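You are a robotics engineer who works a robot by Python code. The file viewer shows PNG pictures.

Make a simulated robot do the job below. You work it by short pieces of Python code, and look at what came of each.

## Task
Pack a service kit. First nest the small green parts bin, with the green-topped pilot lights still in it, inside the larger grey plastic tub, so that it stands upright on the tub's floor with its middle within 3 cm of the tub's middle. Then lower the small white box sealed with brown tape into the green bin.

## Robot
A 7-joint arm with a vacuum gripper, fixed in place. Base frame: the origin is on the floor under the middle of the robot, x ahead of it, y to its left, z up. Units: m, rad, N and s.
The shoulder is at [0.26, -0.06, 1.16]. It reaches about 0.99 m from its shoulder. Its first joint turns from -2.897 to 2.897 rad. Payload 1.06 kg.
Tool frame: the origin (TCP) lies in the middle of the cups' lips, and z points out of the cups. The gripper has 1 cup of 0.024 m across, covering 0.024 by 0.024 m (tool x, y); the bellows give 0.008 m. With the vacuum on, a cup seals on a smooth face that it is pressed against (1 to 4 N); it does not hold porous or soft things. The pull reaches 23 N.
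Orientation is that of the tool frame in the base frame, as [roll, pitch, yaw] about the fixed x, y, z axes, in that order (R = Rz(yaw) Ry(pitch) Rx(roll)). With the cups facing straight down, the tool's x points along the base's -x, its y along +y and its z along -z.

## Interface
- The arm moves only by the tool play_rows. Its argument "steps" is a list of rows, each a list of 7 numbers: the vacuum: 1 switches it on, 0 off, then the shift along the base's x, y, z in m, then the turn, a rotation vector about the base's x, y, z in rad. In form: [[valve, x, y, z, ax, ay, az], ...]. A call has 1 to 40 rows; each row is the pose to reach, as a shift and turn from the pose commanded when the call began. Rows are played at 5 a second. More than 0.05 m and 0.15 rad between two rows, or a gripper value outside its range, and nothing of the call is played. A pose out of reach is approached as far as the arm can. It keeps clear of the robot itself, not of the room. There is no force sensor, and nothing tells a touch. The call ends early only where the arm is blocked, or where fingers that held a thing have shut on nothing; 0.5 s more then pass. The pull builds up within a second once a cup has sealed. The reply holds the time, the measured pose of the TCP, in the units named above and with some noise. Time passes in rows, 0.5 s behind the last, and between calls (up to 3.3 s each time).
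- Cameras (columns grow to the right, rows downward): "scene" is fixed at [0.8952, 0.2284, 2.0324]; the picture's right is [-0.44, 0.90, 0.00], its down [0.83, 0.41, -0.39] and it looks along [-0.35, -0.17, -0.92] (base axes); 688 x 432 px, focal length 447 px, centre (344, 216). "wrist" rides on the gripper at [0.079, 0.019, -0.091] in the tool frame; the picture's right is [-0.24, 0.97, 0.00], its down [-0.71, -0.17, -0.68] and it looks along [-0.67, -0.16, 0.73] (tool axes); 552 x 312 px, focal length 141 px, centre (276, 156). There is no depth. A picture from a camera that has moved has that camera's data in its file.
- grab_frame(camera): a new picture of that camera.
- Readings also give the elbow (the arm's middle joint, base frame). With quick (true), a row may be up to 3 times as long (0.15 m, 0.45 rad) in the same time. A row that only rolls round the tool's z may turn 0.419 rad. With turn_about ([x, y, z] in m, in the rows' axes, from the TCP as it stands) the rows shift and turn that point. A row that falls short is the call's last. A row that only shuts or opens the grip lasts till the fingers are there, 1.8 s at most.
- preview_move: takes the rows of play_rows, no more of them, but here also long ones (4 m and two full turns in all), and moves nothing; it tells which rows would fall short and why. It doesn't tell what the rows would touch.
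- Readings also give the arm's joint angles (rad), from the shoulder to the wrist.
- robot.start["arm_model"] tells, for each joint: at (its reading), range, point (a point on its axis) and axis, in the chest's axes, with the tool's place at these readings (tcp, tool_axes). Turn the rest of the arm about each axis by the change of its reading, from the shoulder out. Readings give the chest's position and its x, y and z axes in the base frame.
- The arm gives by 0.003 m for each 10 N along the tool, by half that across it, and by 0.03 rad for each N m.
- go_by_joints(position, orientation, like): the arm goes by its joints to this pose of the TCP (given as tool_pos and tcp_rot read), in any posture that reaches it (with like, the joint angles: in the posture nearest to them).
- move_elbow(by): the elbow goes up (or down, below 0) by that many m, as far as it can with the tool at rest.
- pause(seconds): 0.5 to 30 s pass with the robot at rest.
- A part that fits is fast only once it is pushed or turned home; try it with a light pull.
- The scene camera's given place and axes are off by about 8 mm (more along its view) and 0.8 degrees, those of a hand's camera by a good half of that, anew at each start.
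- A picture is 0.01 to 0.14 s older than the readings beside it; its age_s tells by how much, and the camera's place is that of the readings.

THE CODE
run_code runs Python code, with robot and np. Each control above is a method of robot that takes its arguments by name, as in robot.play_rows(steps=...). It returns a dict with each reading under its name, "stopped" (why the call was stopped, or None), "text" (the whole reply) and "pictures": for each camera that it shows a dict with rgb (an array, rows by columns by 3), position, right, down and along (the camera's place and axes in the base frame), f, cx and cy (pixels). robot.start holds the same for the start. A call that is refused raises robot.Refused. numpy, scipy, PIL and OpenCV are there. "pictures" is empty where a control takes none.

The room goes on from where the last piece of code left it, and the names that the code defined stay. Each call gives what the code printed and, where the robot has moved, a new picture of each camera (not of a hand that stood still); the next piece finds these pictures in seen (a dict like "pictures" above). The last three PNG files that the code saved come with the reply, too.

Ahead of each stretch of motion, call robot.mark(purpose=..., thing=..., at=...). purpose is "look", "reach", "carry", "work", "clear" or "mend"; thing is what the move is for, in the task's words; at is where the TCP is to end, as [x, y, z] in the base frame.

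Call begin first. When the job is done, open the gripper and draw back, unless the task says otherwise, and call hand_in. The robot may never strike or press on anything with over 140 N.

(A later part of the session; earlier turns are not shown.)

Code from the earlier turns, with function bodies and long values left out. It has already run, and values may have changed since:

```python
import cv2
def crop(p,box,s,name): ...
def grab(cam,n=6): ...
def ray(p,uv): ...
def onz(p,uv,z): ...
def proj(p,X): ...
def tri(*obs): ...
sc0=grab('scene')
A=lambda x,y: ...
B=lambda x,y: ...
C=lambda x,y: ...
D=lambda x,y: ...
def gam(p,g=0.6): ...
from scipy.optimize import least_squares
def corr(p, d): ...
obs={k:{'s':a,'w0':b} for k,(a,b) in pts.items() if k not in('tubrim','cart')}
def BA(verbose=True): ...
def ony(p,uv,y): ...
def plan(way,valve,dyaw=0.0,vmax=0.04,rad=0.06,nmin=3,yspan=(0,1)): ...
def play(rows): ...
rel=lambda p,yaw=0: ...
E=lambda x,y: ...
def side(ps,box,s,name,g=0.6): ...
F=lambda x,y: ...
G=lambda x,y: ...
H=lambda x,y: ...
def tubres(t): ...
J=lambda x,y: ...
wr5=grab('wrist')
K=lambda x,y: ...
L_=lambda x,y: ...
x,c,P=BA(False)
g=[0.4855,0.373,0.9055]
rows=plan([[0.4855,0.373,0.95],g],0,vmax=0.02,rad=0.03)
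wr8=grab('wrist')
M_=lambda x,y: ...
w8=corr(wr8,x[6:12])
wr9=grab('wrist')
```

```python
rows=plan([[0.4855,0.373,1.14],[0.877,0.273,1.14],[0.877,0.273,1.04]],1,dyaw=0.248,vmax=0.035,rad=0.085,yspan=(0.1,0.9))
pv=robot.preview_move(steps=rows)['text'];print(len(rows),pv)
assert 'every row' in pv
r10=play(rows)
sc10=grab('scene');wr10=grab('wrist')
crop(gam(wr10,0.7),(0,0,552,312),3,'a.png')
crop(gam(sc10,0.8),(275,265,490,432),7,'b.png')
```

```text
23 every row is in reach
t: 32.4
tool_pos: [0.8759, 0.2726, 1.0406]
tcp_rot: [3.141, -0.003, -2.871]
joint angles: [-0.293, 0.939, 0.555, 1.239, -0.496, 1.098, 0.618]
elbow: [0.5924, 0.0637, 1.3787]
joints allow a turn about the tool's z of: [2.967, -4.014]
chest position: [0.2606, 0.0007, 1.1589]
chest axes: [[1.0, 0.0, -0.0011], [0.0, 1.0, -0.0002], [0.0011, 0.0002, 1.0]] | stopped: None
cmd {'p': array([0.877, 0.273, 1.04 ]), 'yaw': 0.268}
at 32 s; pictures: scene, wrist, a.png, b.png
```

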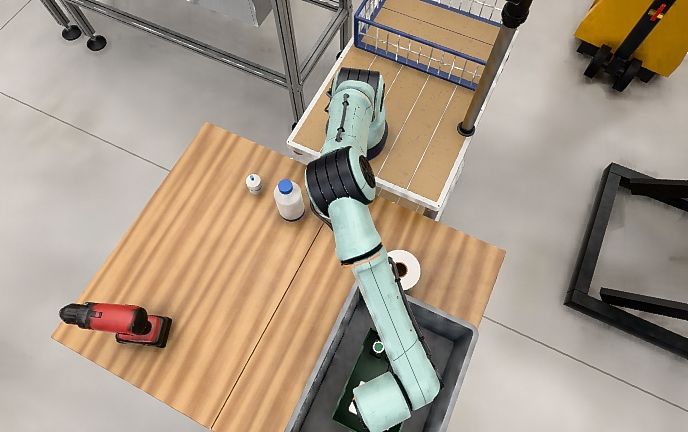

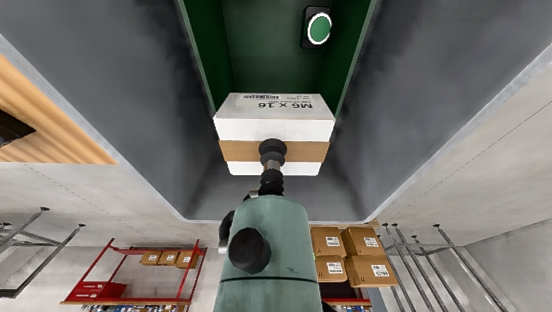

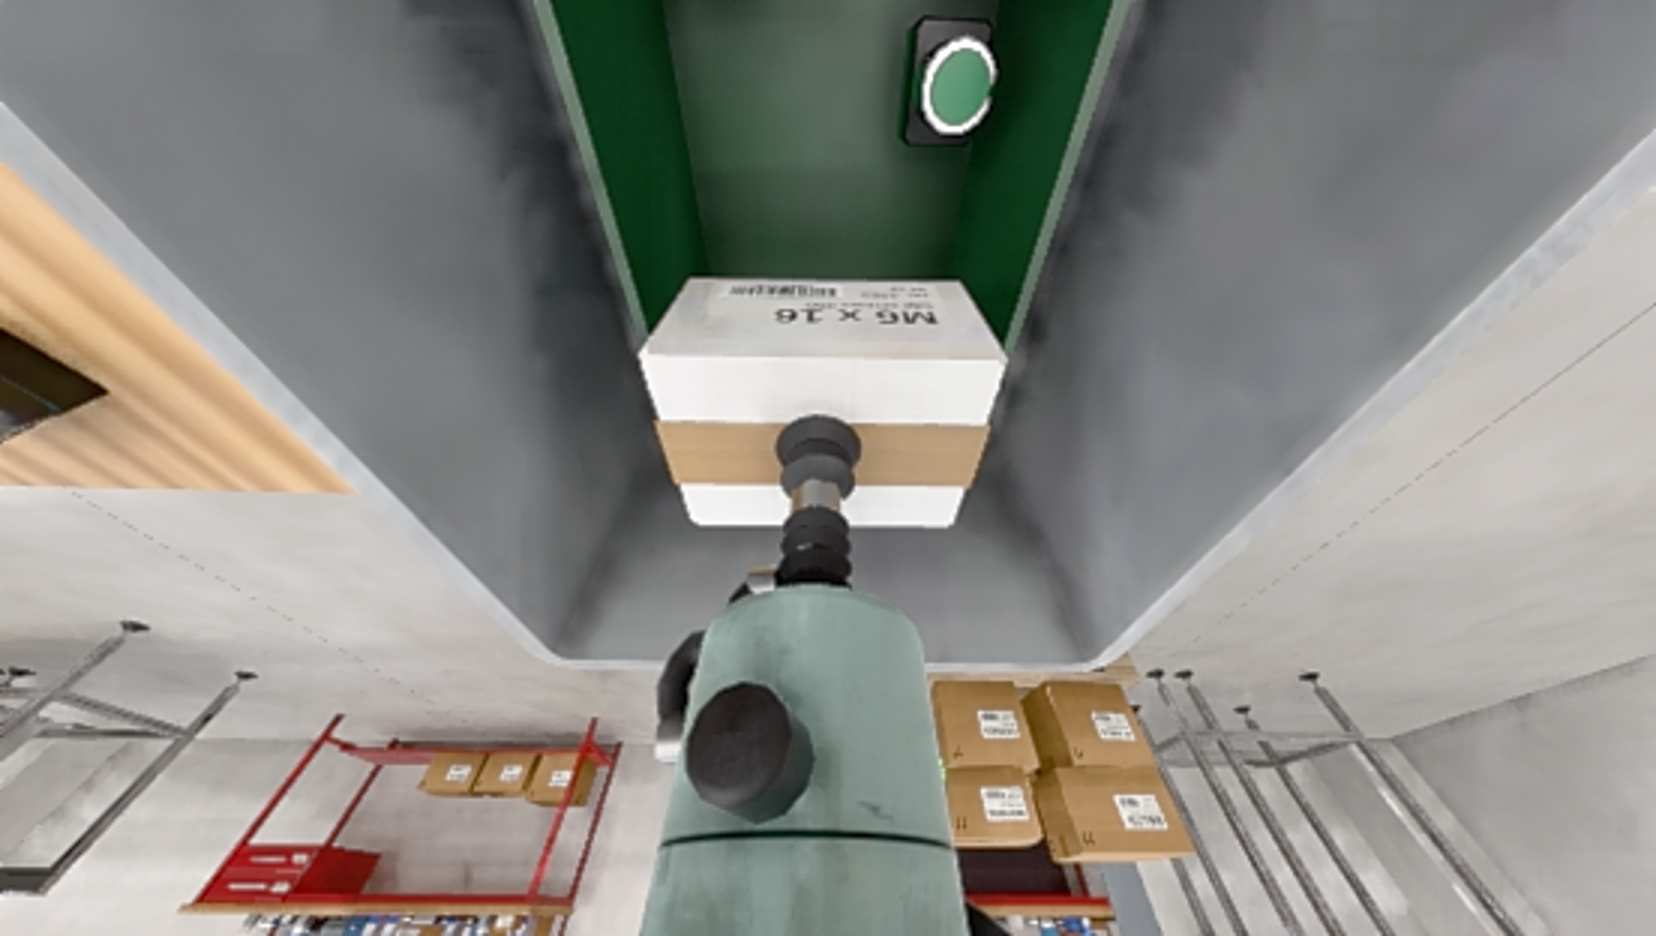

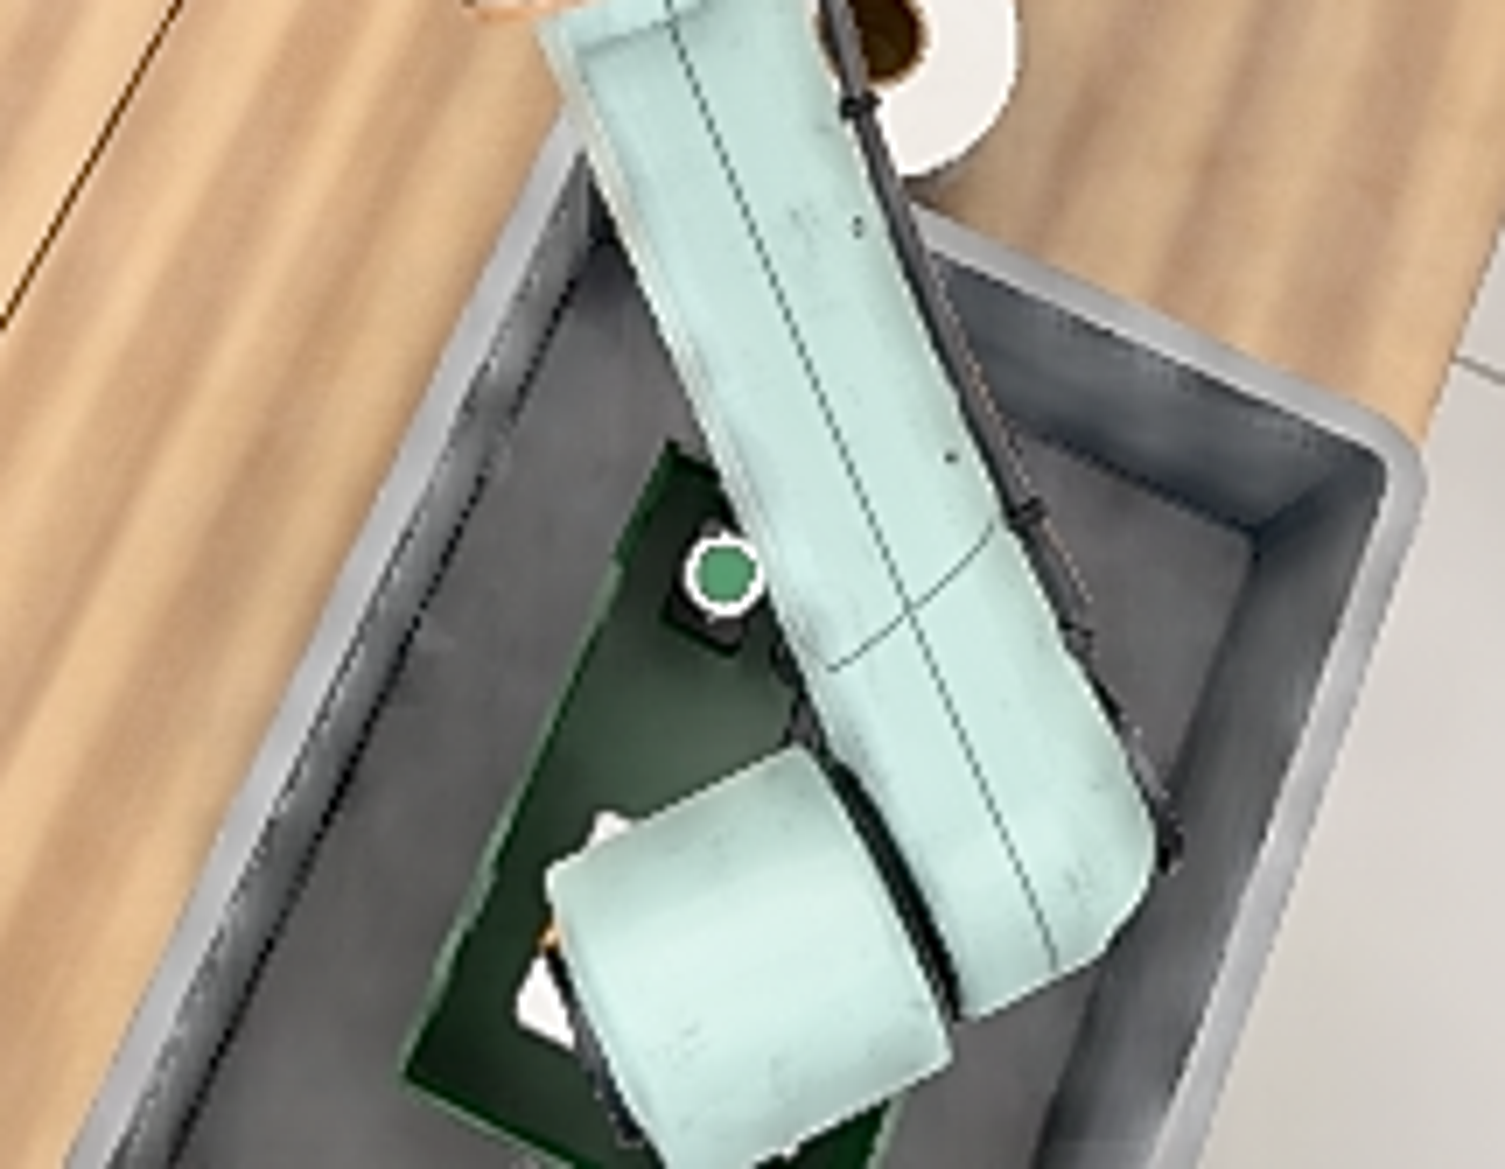

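```python
r11=play(plan([[0.878,0.274,0.912]],1,vmax=0.024))
sc11=grab('scene');wr11=grab('wrist')
side([wr8,wr10,wr11],(235,110,315,200),7,'a.png',0.8)
def cupshift(a,b):
    f=lambda p:cv2.cvtColor(p['rgb'],cv2.COLOR_RGB2GRAY).astype(np.float32)
    out=[]
    for (y0,y1,x0,x1) in [(125,170,235,312),(215,290,235,300)]:
        w=np.eye(2,3,dtype=np.float32)
        _,w=cv2.findTransformECC(f(a)[y0:y1,x0:x1],f(b)[y0:y1,x0:x1],w,cv2.MOTION_TRANSLATION);out.append(w[:,2].round(2))
    return out
print('box,body shift: pressed on table',cupshift(wr10,wr8),'now',cupshift(wr10,wr11))
```

```text
t: 34.8
tool_pos: [0.8751, 0.275, 0.9184]
tcp_rot: [3.141, 0.001, -2.873]
joint angles: [-0.333, 1.098, 0.473, 1.262, -0.538, 0.906, 0.646]
elbow: [0.619, 0.0815, 1.3164]
joints allow a turn about the tool's z of: [2.967, -4.014]
chest position: [0.2602, 0.0005, 1.1591]
chest axes: [[1.0, 0.0, -0.0007], [0.0, 1.0, 0.0], [0.0007, 0.0, 1.0]] | stopped: None
cmd {'p': array([0.878, 0.274, 0.912]), 'yaw': 0.268}
box,body shift: pressed on table [array([-0.39,  3.03], dtype=float32), array([-0.02,  0.02], dtype=float32)] now [array([-0.09,  0.6 ], dtype=float32), array([ 0.33, -0.39], dtype=float32)]
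at 35 s; pictures: scene, wrist, a.png
```

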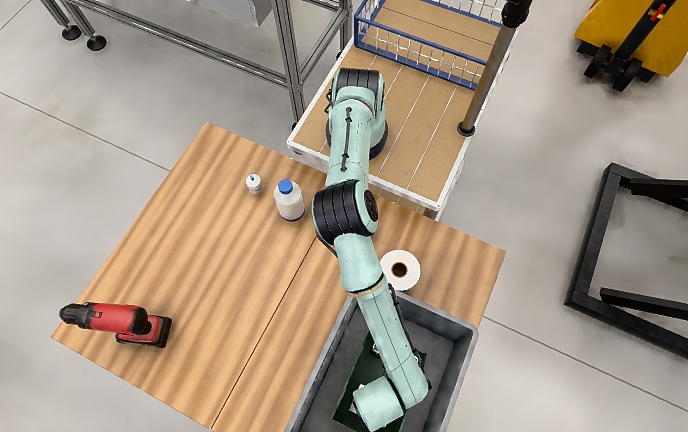

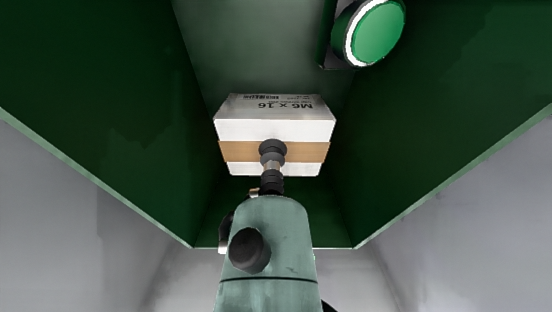

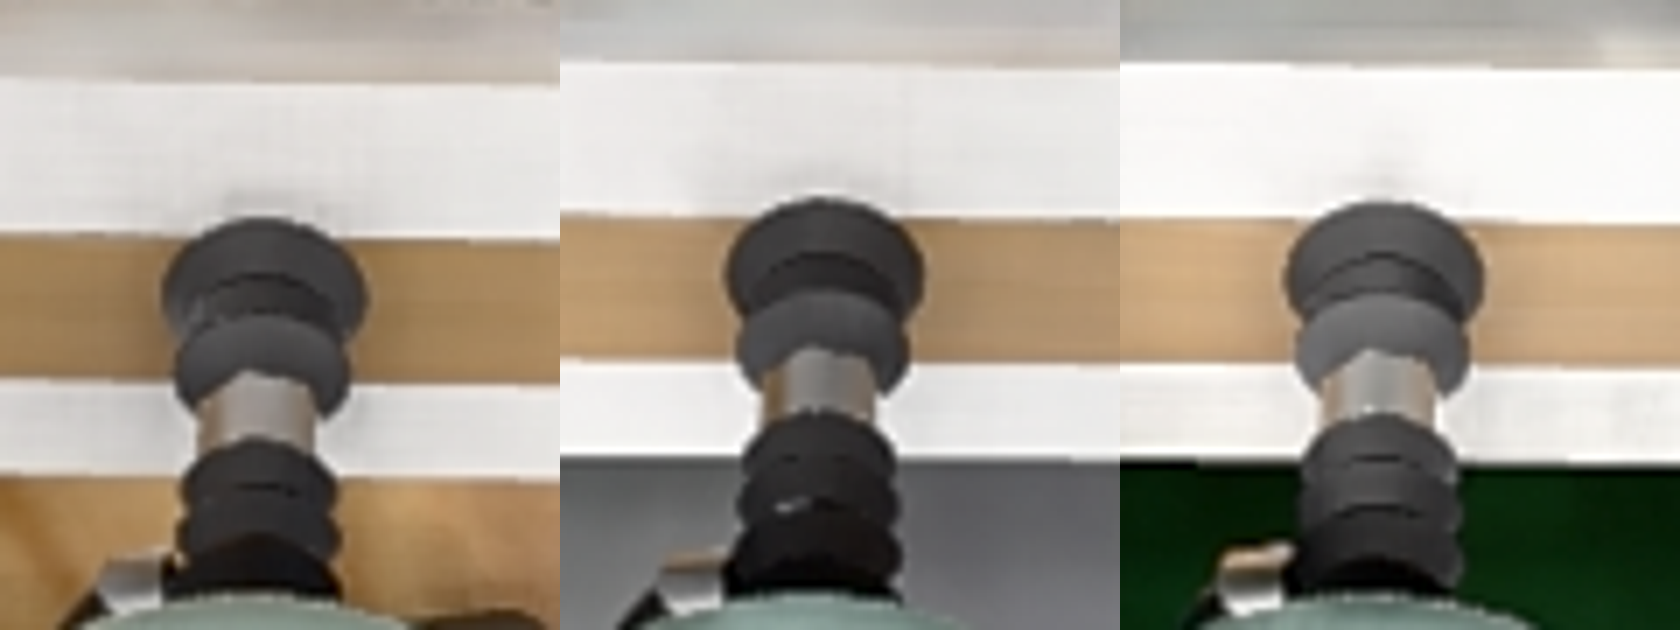

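```python
def boxfit(p,tp,bt):
    def r(t):
        a=np.array([np.cos(t[3]),np.sin(t[3]),0])*0.044
        m=t[:3]
        return np.ravel(proj(p,np.array([m-a,m+a,m-a-[0,0,t[4]],m+a-[0,0,t[4]]]))-np.array(tp+bt))
    o=least_squares(r,[*(p['position']+[.05,0,-.09]),1.4,.05]);return o.x.round(4),o.fun.round(1)
print(boxfit(w8,[M_(247,324),M_(1262,342)],[M_(392,119),M_(1128,128)]))
print(boxfit(c['w7'],[K(640,776),K(1243,774)],[K(648,610),K(1140,616)]))
print('TCP on bin floor 0.8684; now',r11['tool_pos'][2], 'camera dz',wr11['position'][2]-wr5['position'][2])
side([wr10,wr11],(200,60,350,140),5,'a.png',0.8)
```

```text
(array([0.4572, 0.3828, 0.91  , 1.342 , 0.05  ]), array([-0. ,  0.2, -0.2, -0.1,  0. , -0.2,  0.2,  0.1]))
(array([0.4545, 0.3806, 0.9104, 1.3547, 0.0501]), array([-0.2, -0.2, -0.2,  0.3,  0.2,  0.2,  0.3, -0.4]))
TCP on bin floor 0.8684; now 0.9184 camera dz 0.05080000000000007
at 35 s; pictures: a.png
```

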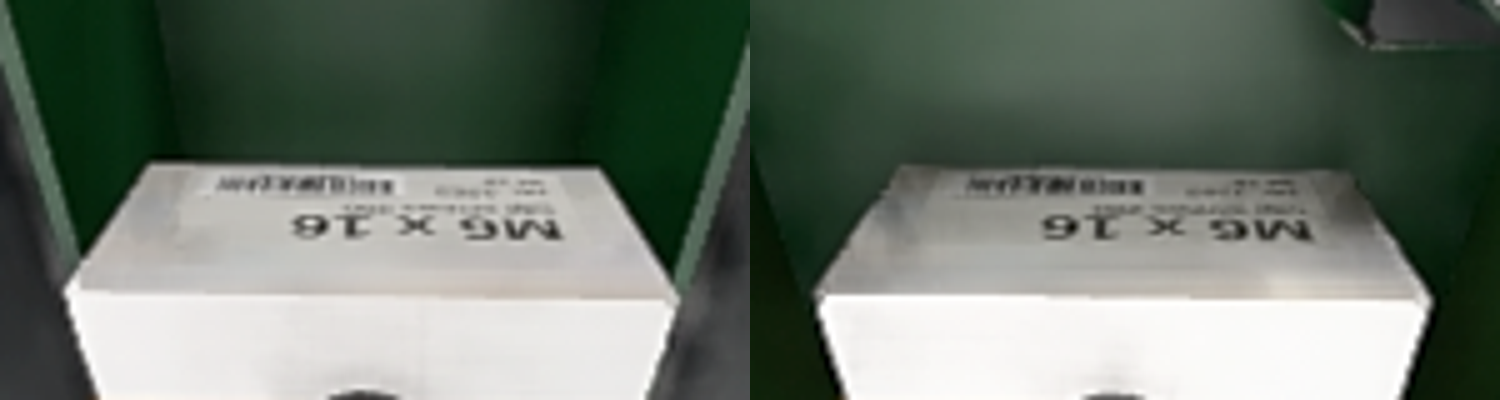

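```python
end=[0.74,0.26,1.15]
robot.mark(purpose='clear',thing='small white box sealed with brown tape',at=end)
rows=[[0,0,0,0,0,0,0]]*4+plan([[0.878,0.274,1.11],end],0,vmax=0.04,rad=0.08)
r12=play(rows)
sc12=grab('scene');wr12=grab('wrist')
crop(gam(wr12,0.7),(0,0,552,312),3,'a.png')
crop(gam(sc12,0.8),(275,265,490,432),7,'b.png')
crop((np.abs(sc12['rgb'].astype(int)-sc0['rgb']).clip(0,85)*3).astype(np.uint8),(0,0,688,432),1.5,'c.png')
```

```text
t: 39.0
tool_pos: [0.7403, 0.2604, 1.1509]
tcp_rot: [3.139, -0.001, -2.873]
joint angles: [-0.276, 0.532, 0.597, 1.66, -0.332, 1.051, 0.707]
elbow: [0.484, 0.0252, 1.4969]
joints allow a turn about the tool's z of: [3.142, -4.363]
chest position: [0.2607, 0.0008, 1.1589]
chest axes: [[1.0, 0.0, -0.0011], [0.0, 1.0, -0.0003], [0.0011, 0.0003, 1.0]] | stopped: None
cmd {'p': array([0.74, 0.26, 1.15]), 'yaw': 0.268}
at 39 s; pictures: scene, wrist, a.png, b.png, c.png
```

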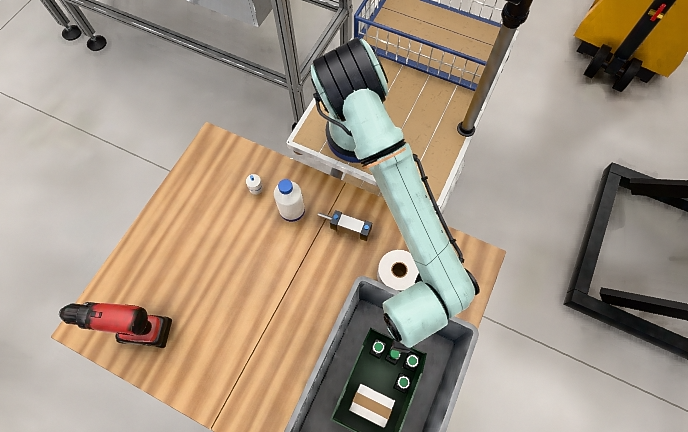

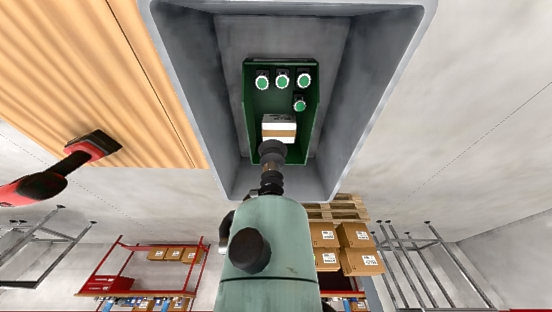

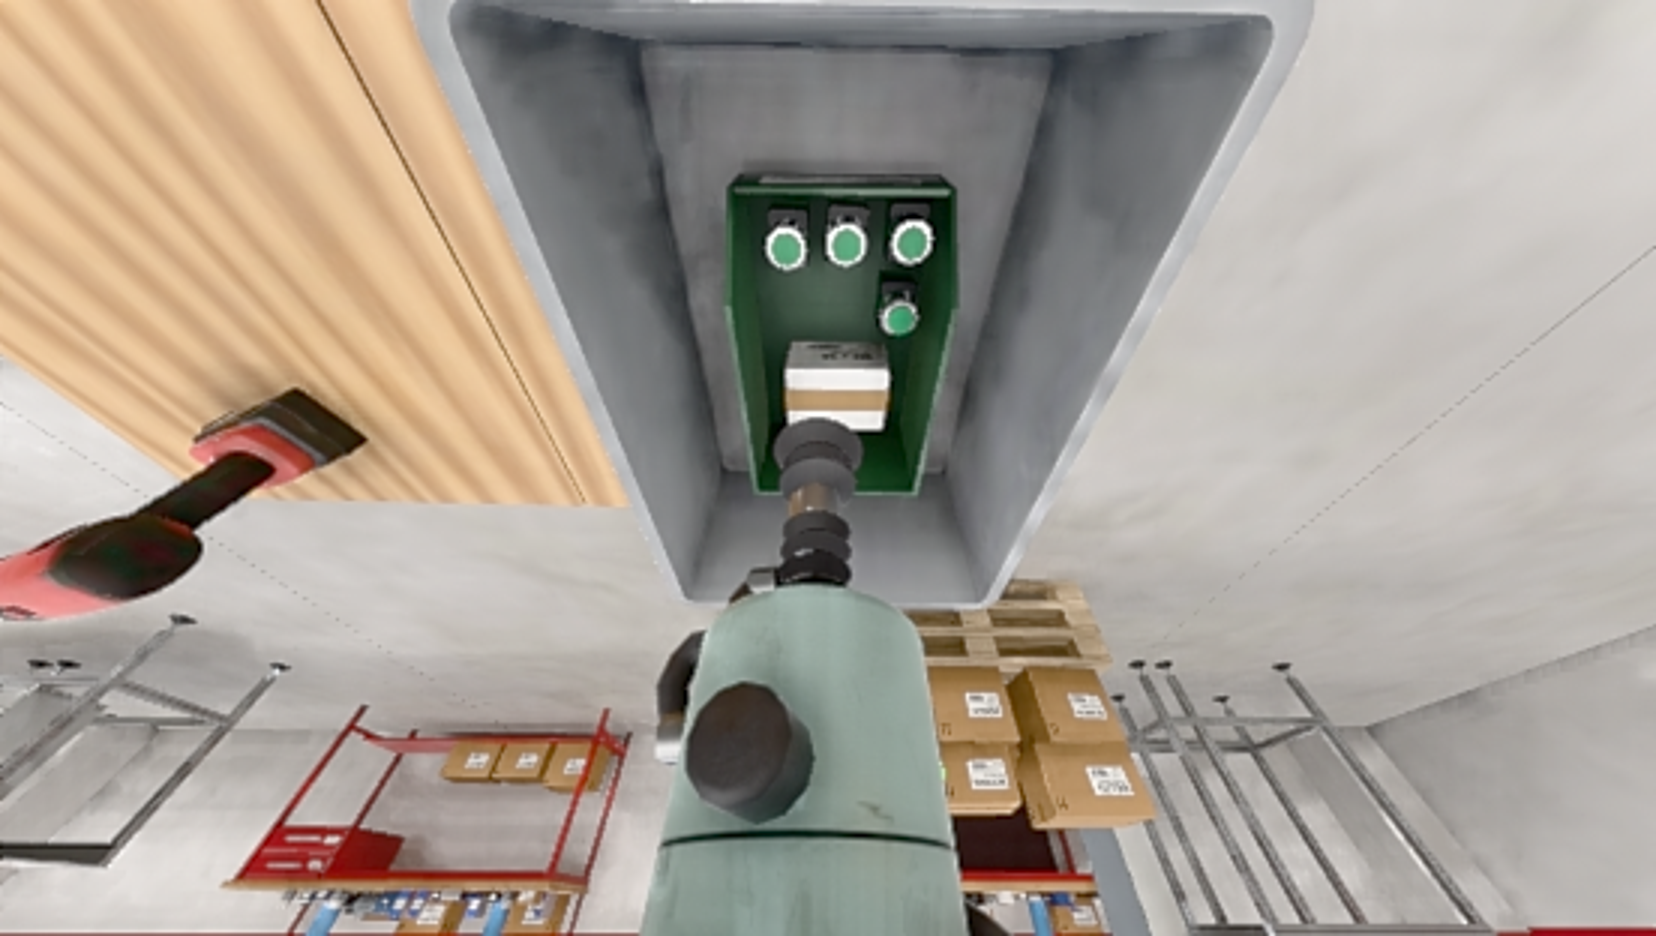

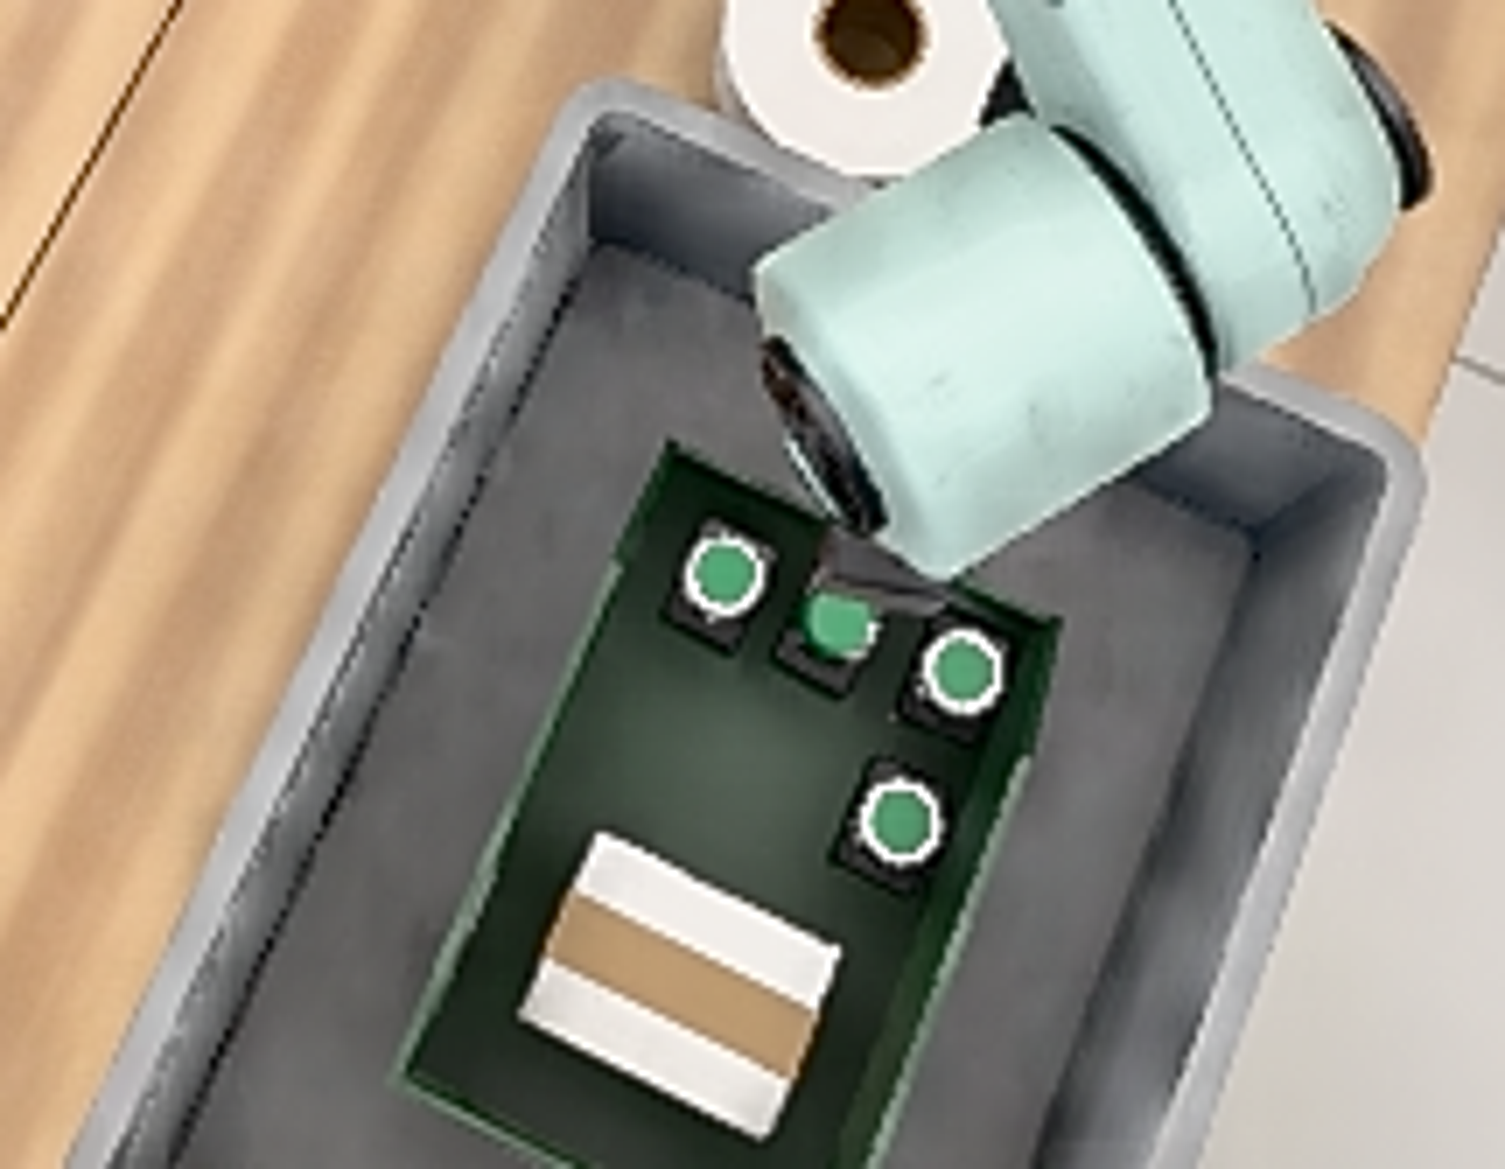

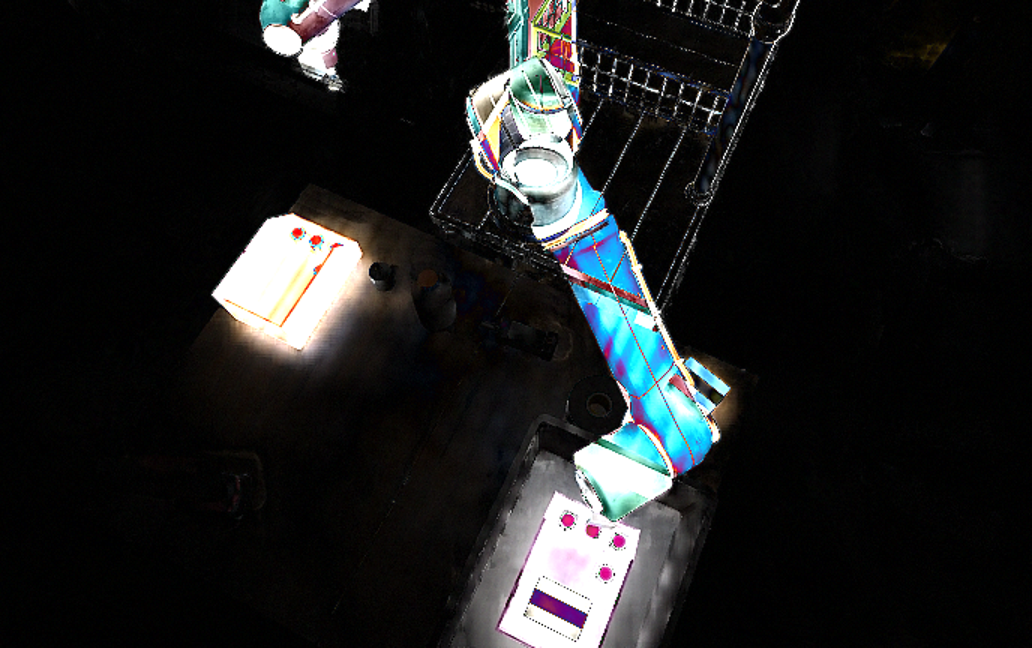

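```python
w=corr(wr12,x[6:12])
tf=np.array([onz(w,F(*u),.865) for u in [(639,42),(1053,50),(945,474),(722,470)]])
bn=np.array([onz(w,F(727,185),.917),onz(w,F(958,187),.917),onz(w,F(918,495),.974),onz(w,F(753,493),.974)])
print(tf.mean(0),bn.mean(0),np.linalg.norm((tf.mean(0)-bn.mean(0))[:2]))
```

```text
[0.83228535 0.27393324 0.865     ] [0.827593   0.27275826 0.9455    ] 0.0048372189019779644
at 39 s; pictures: none, as the robot has not moved
```

Request:
hand_in()

```text
Handed in.
```

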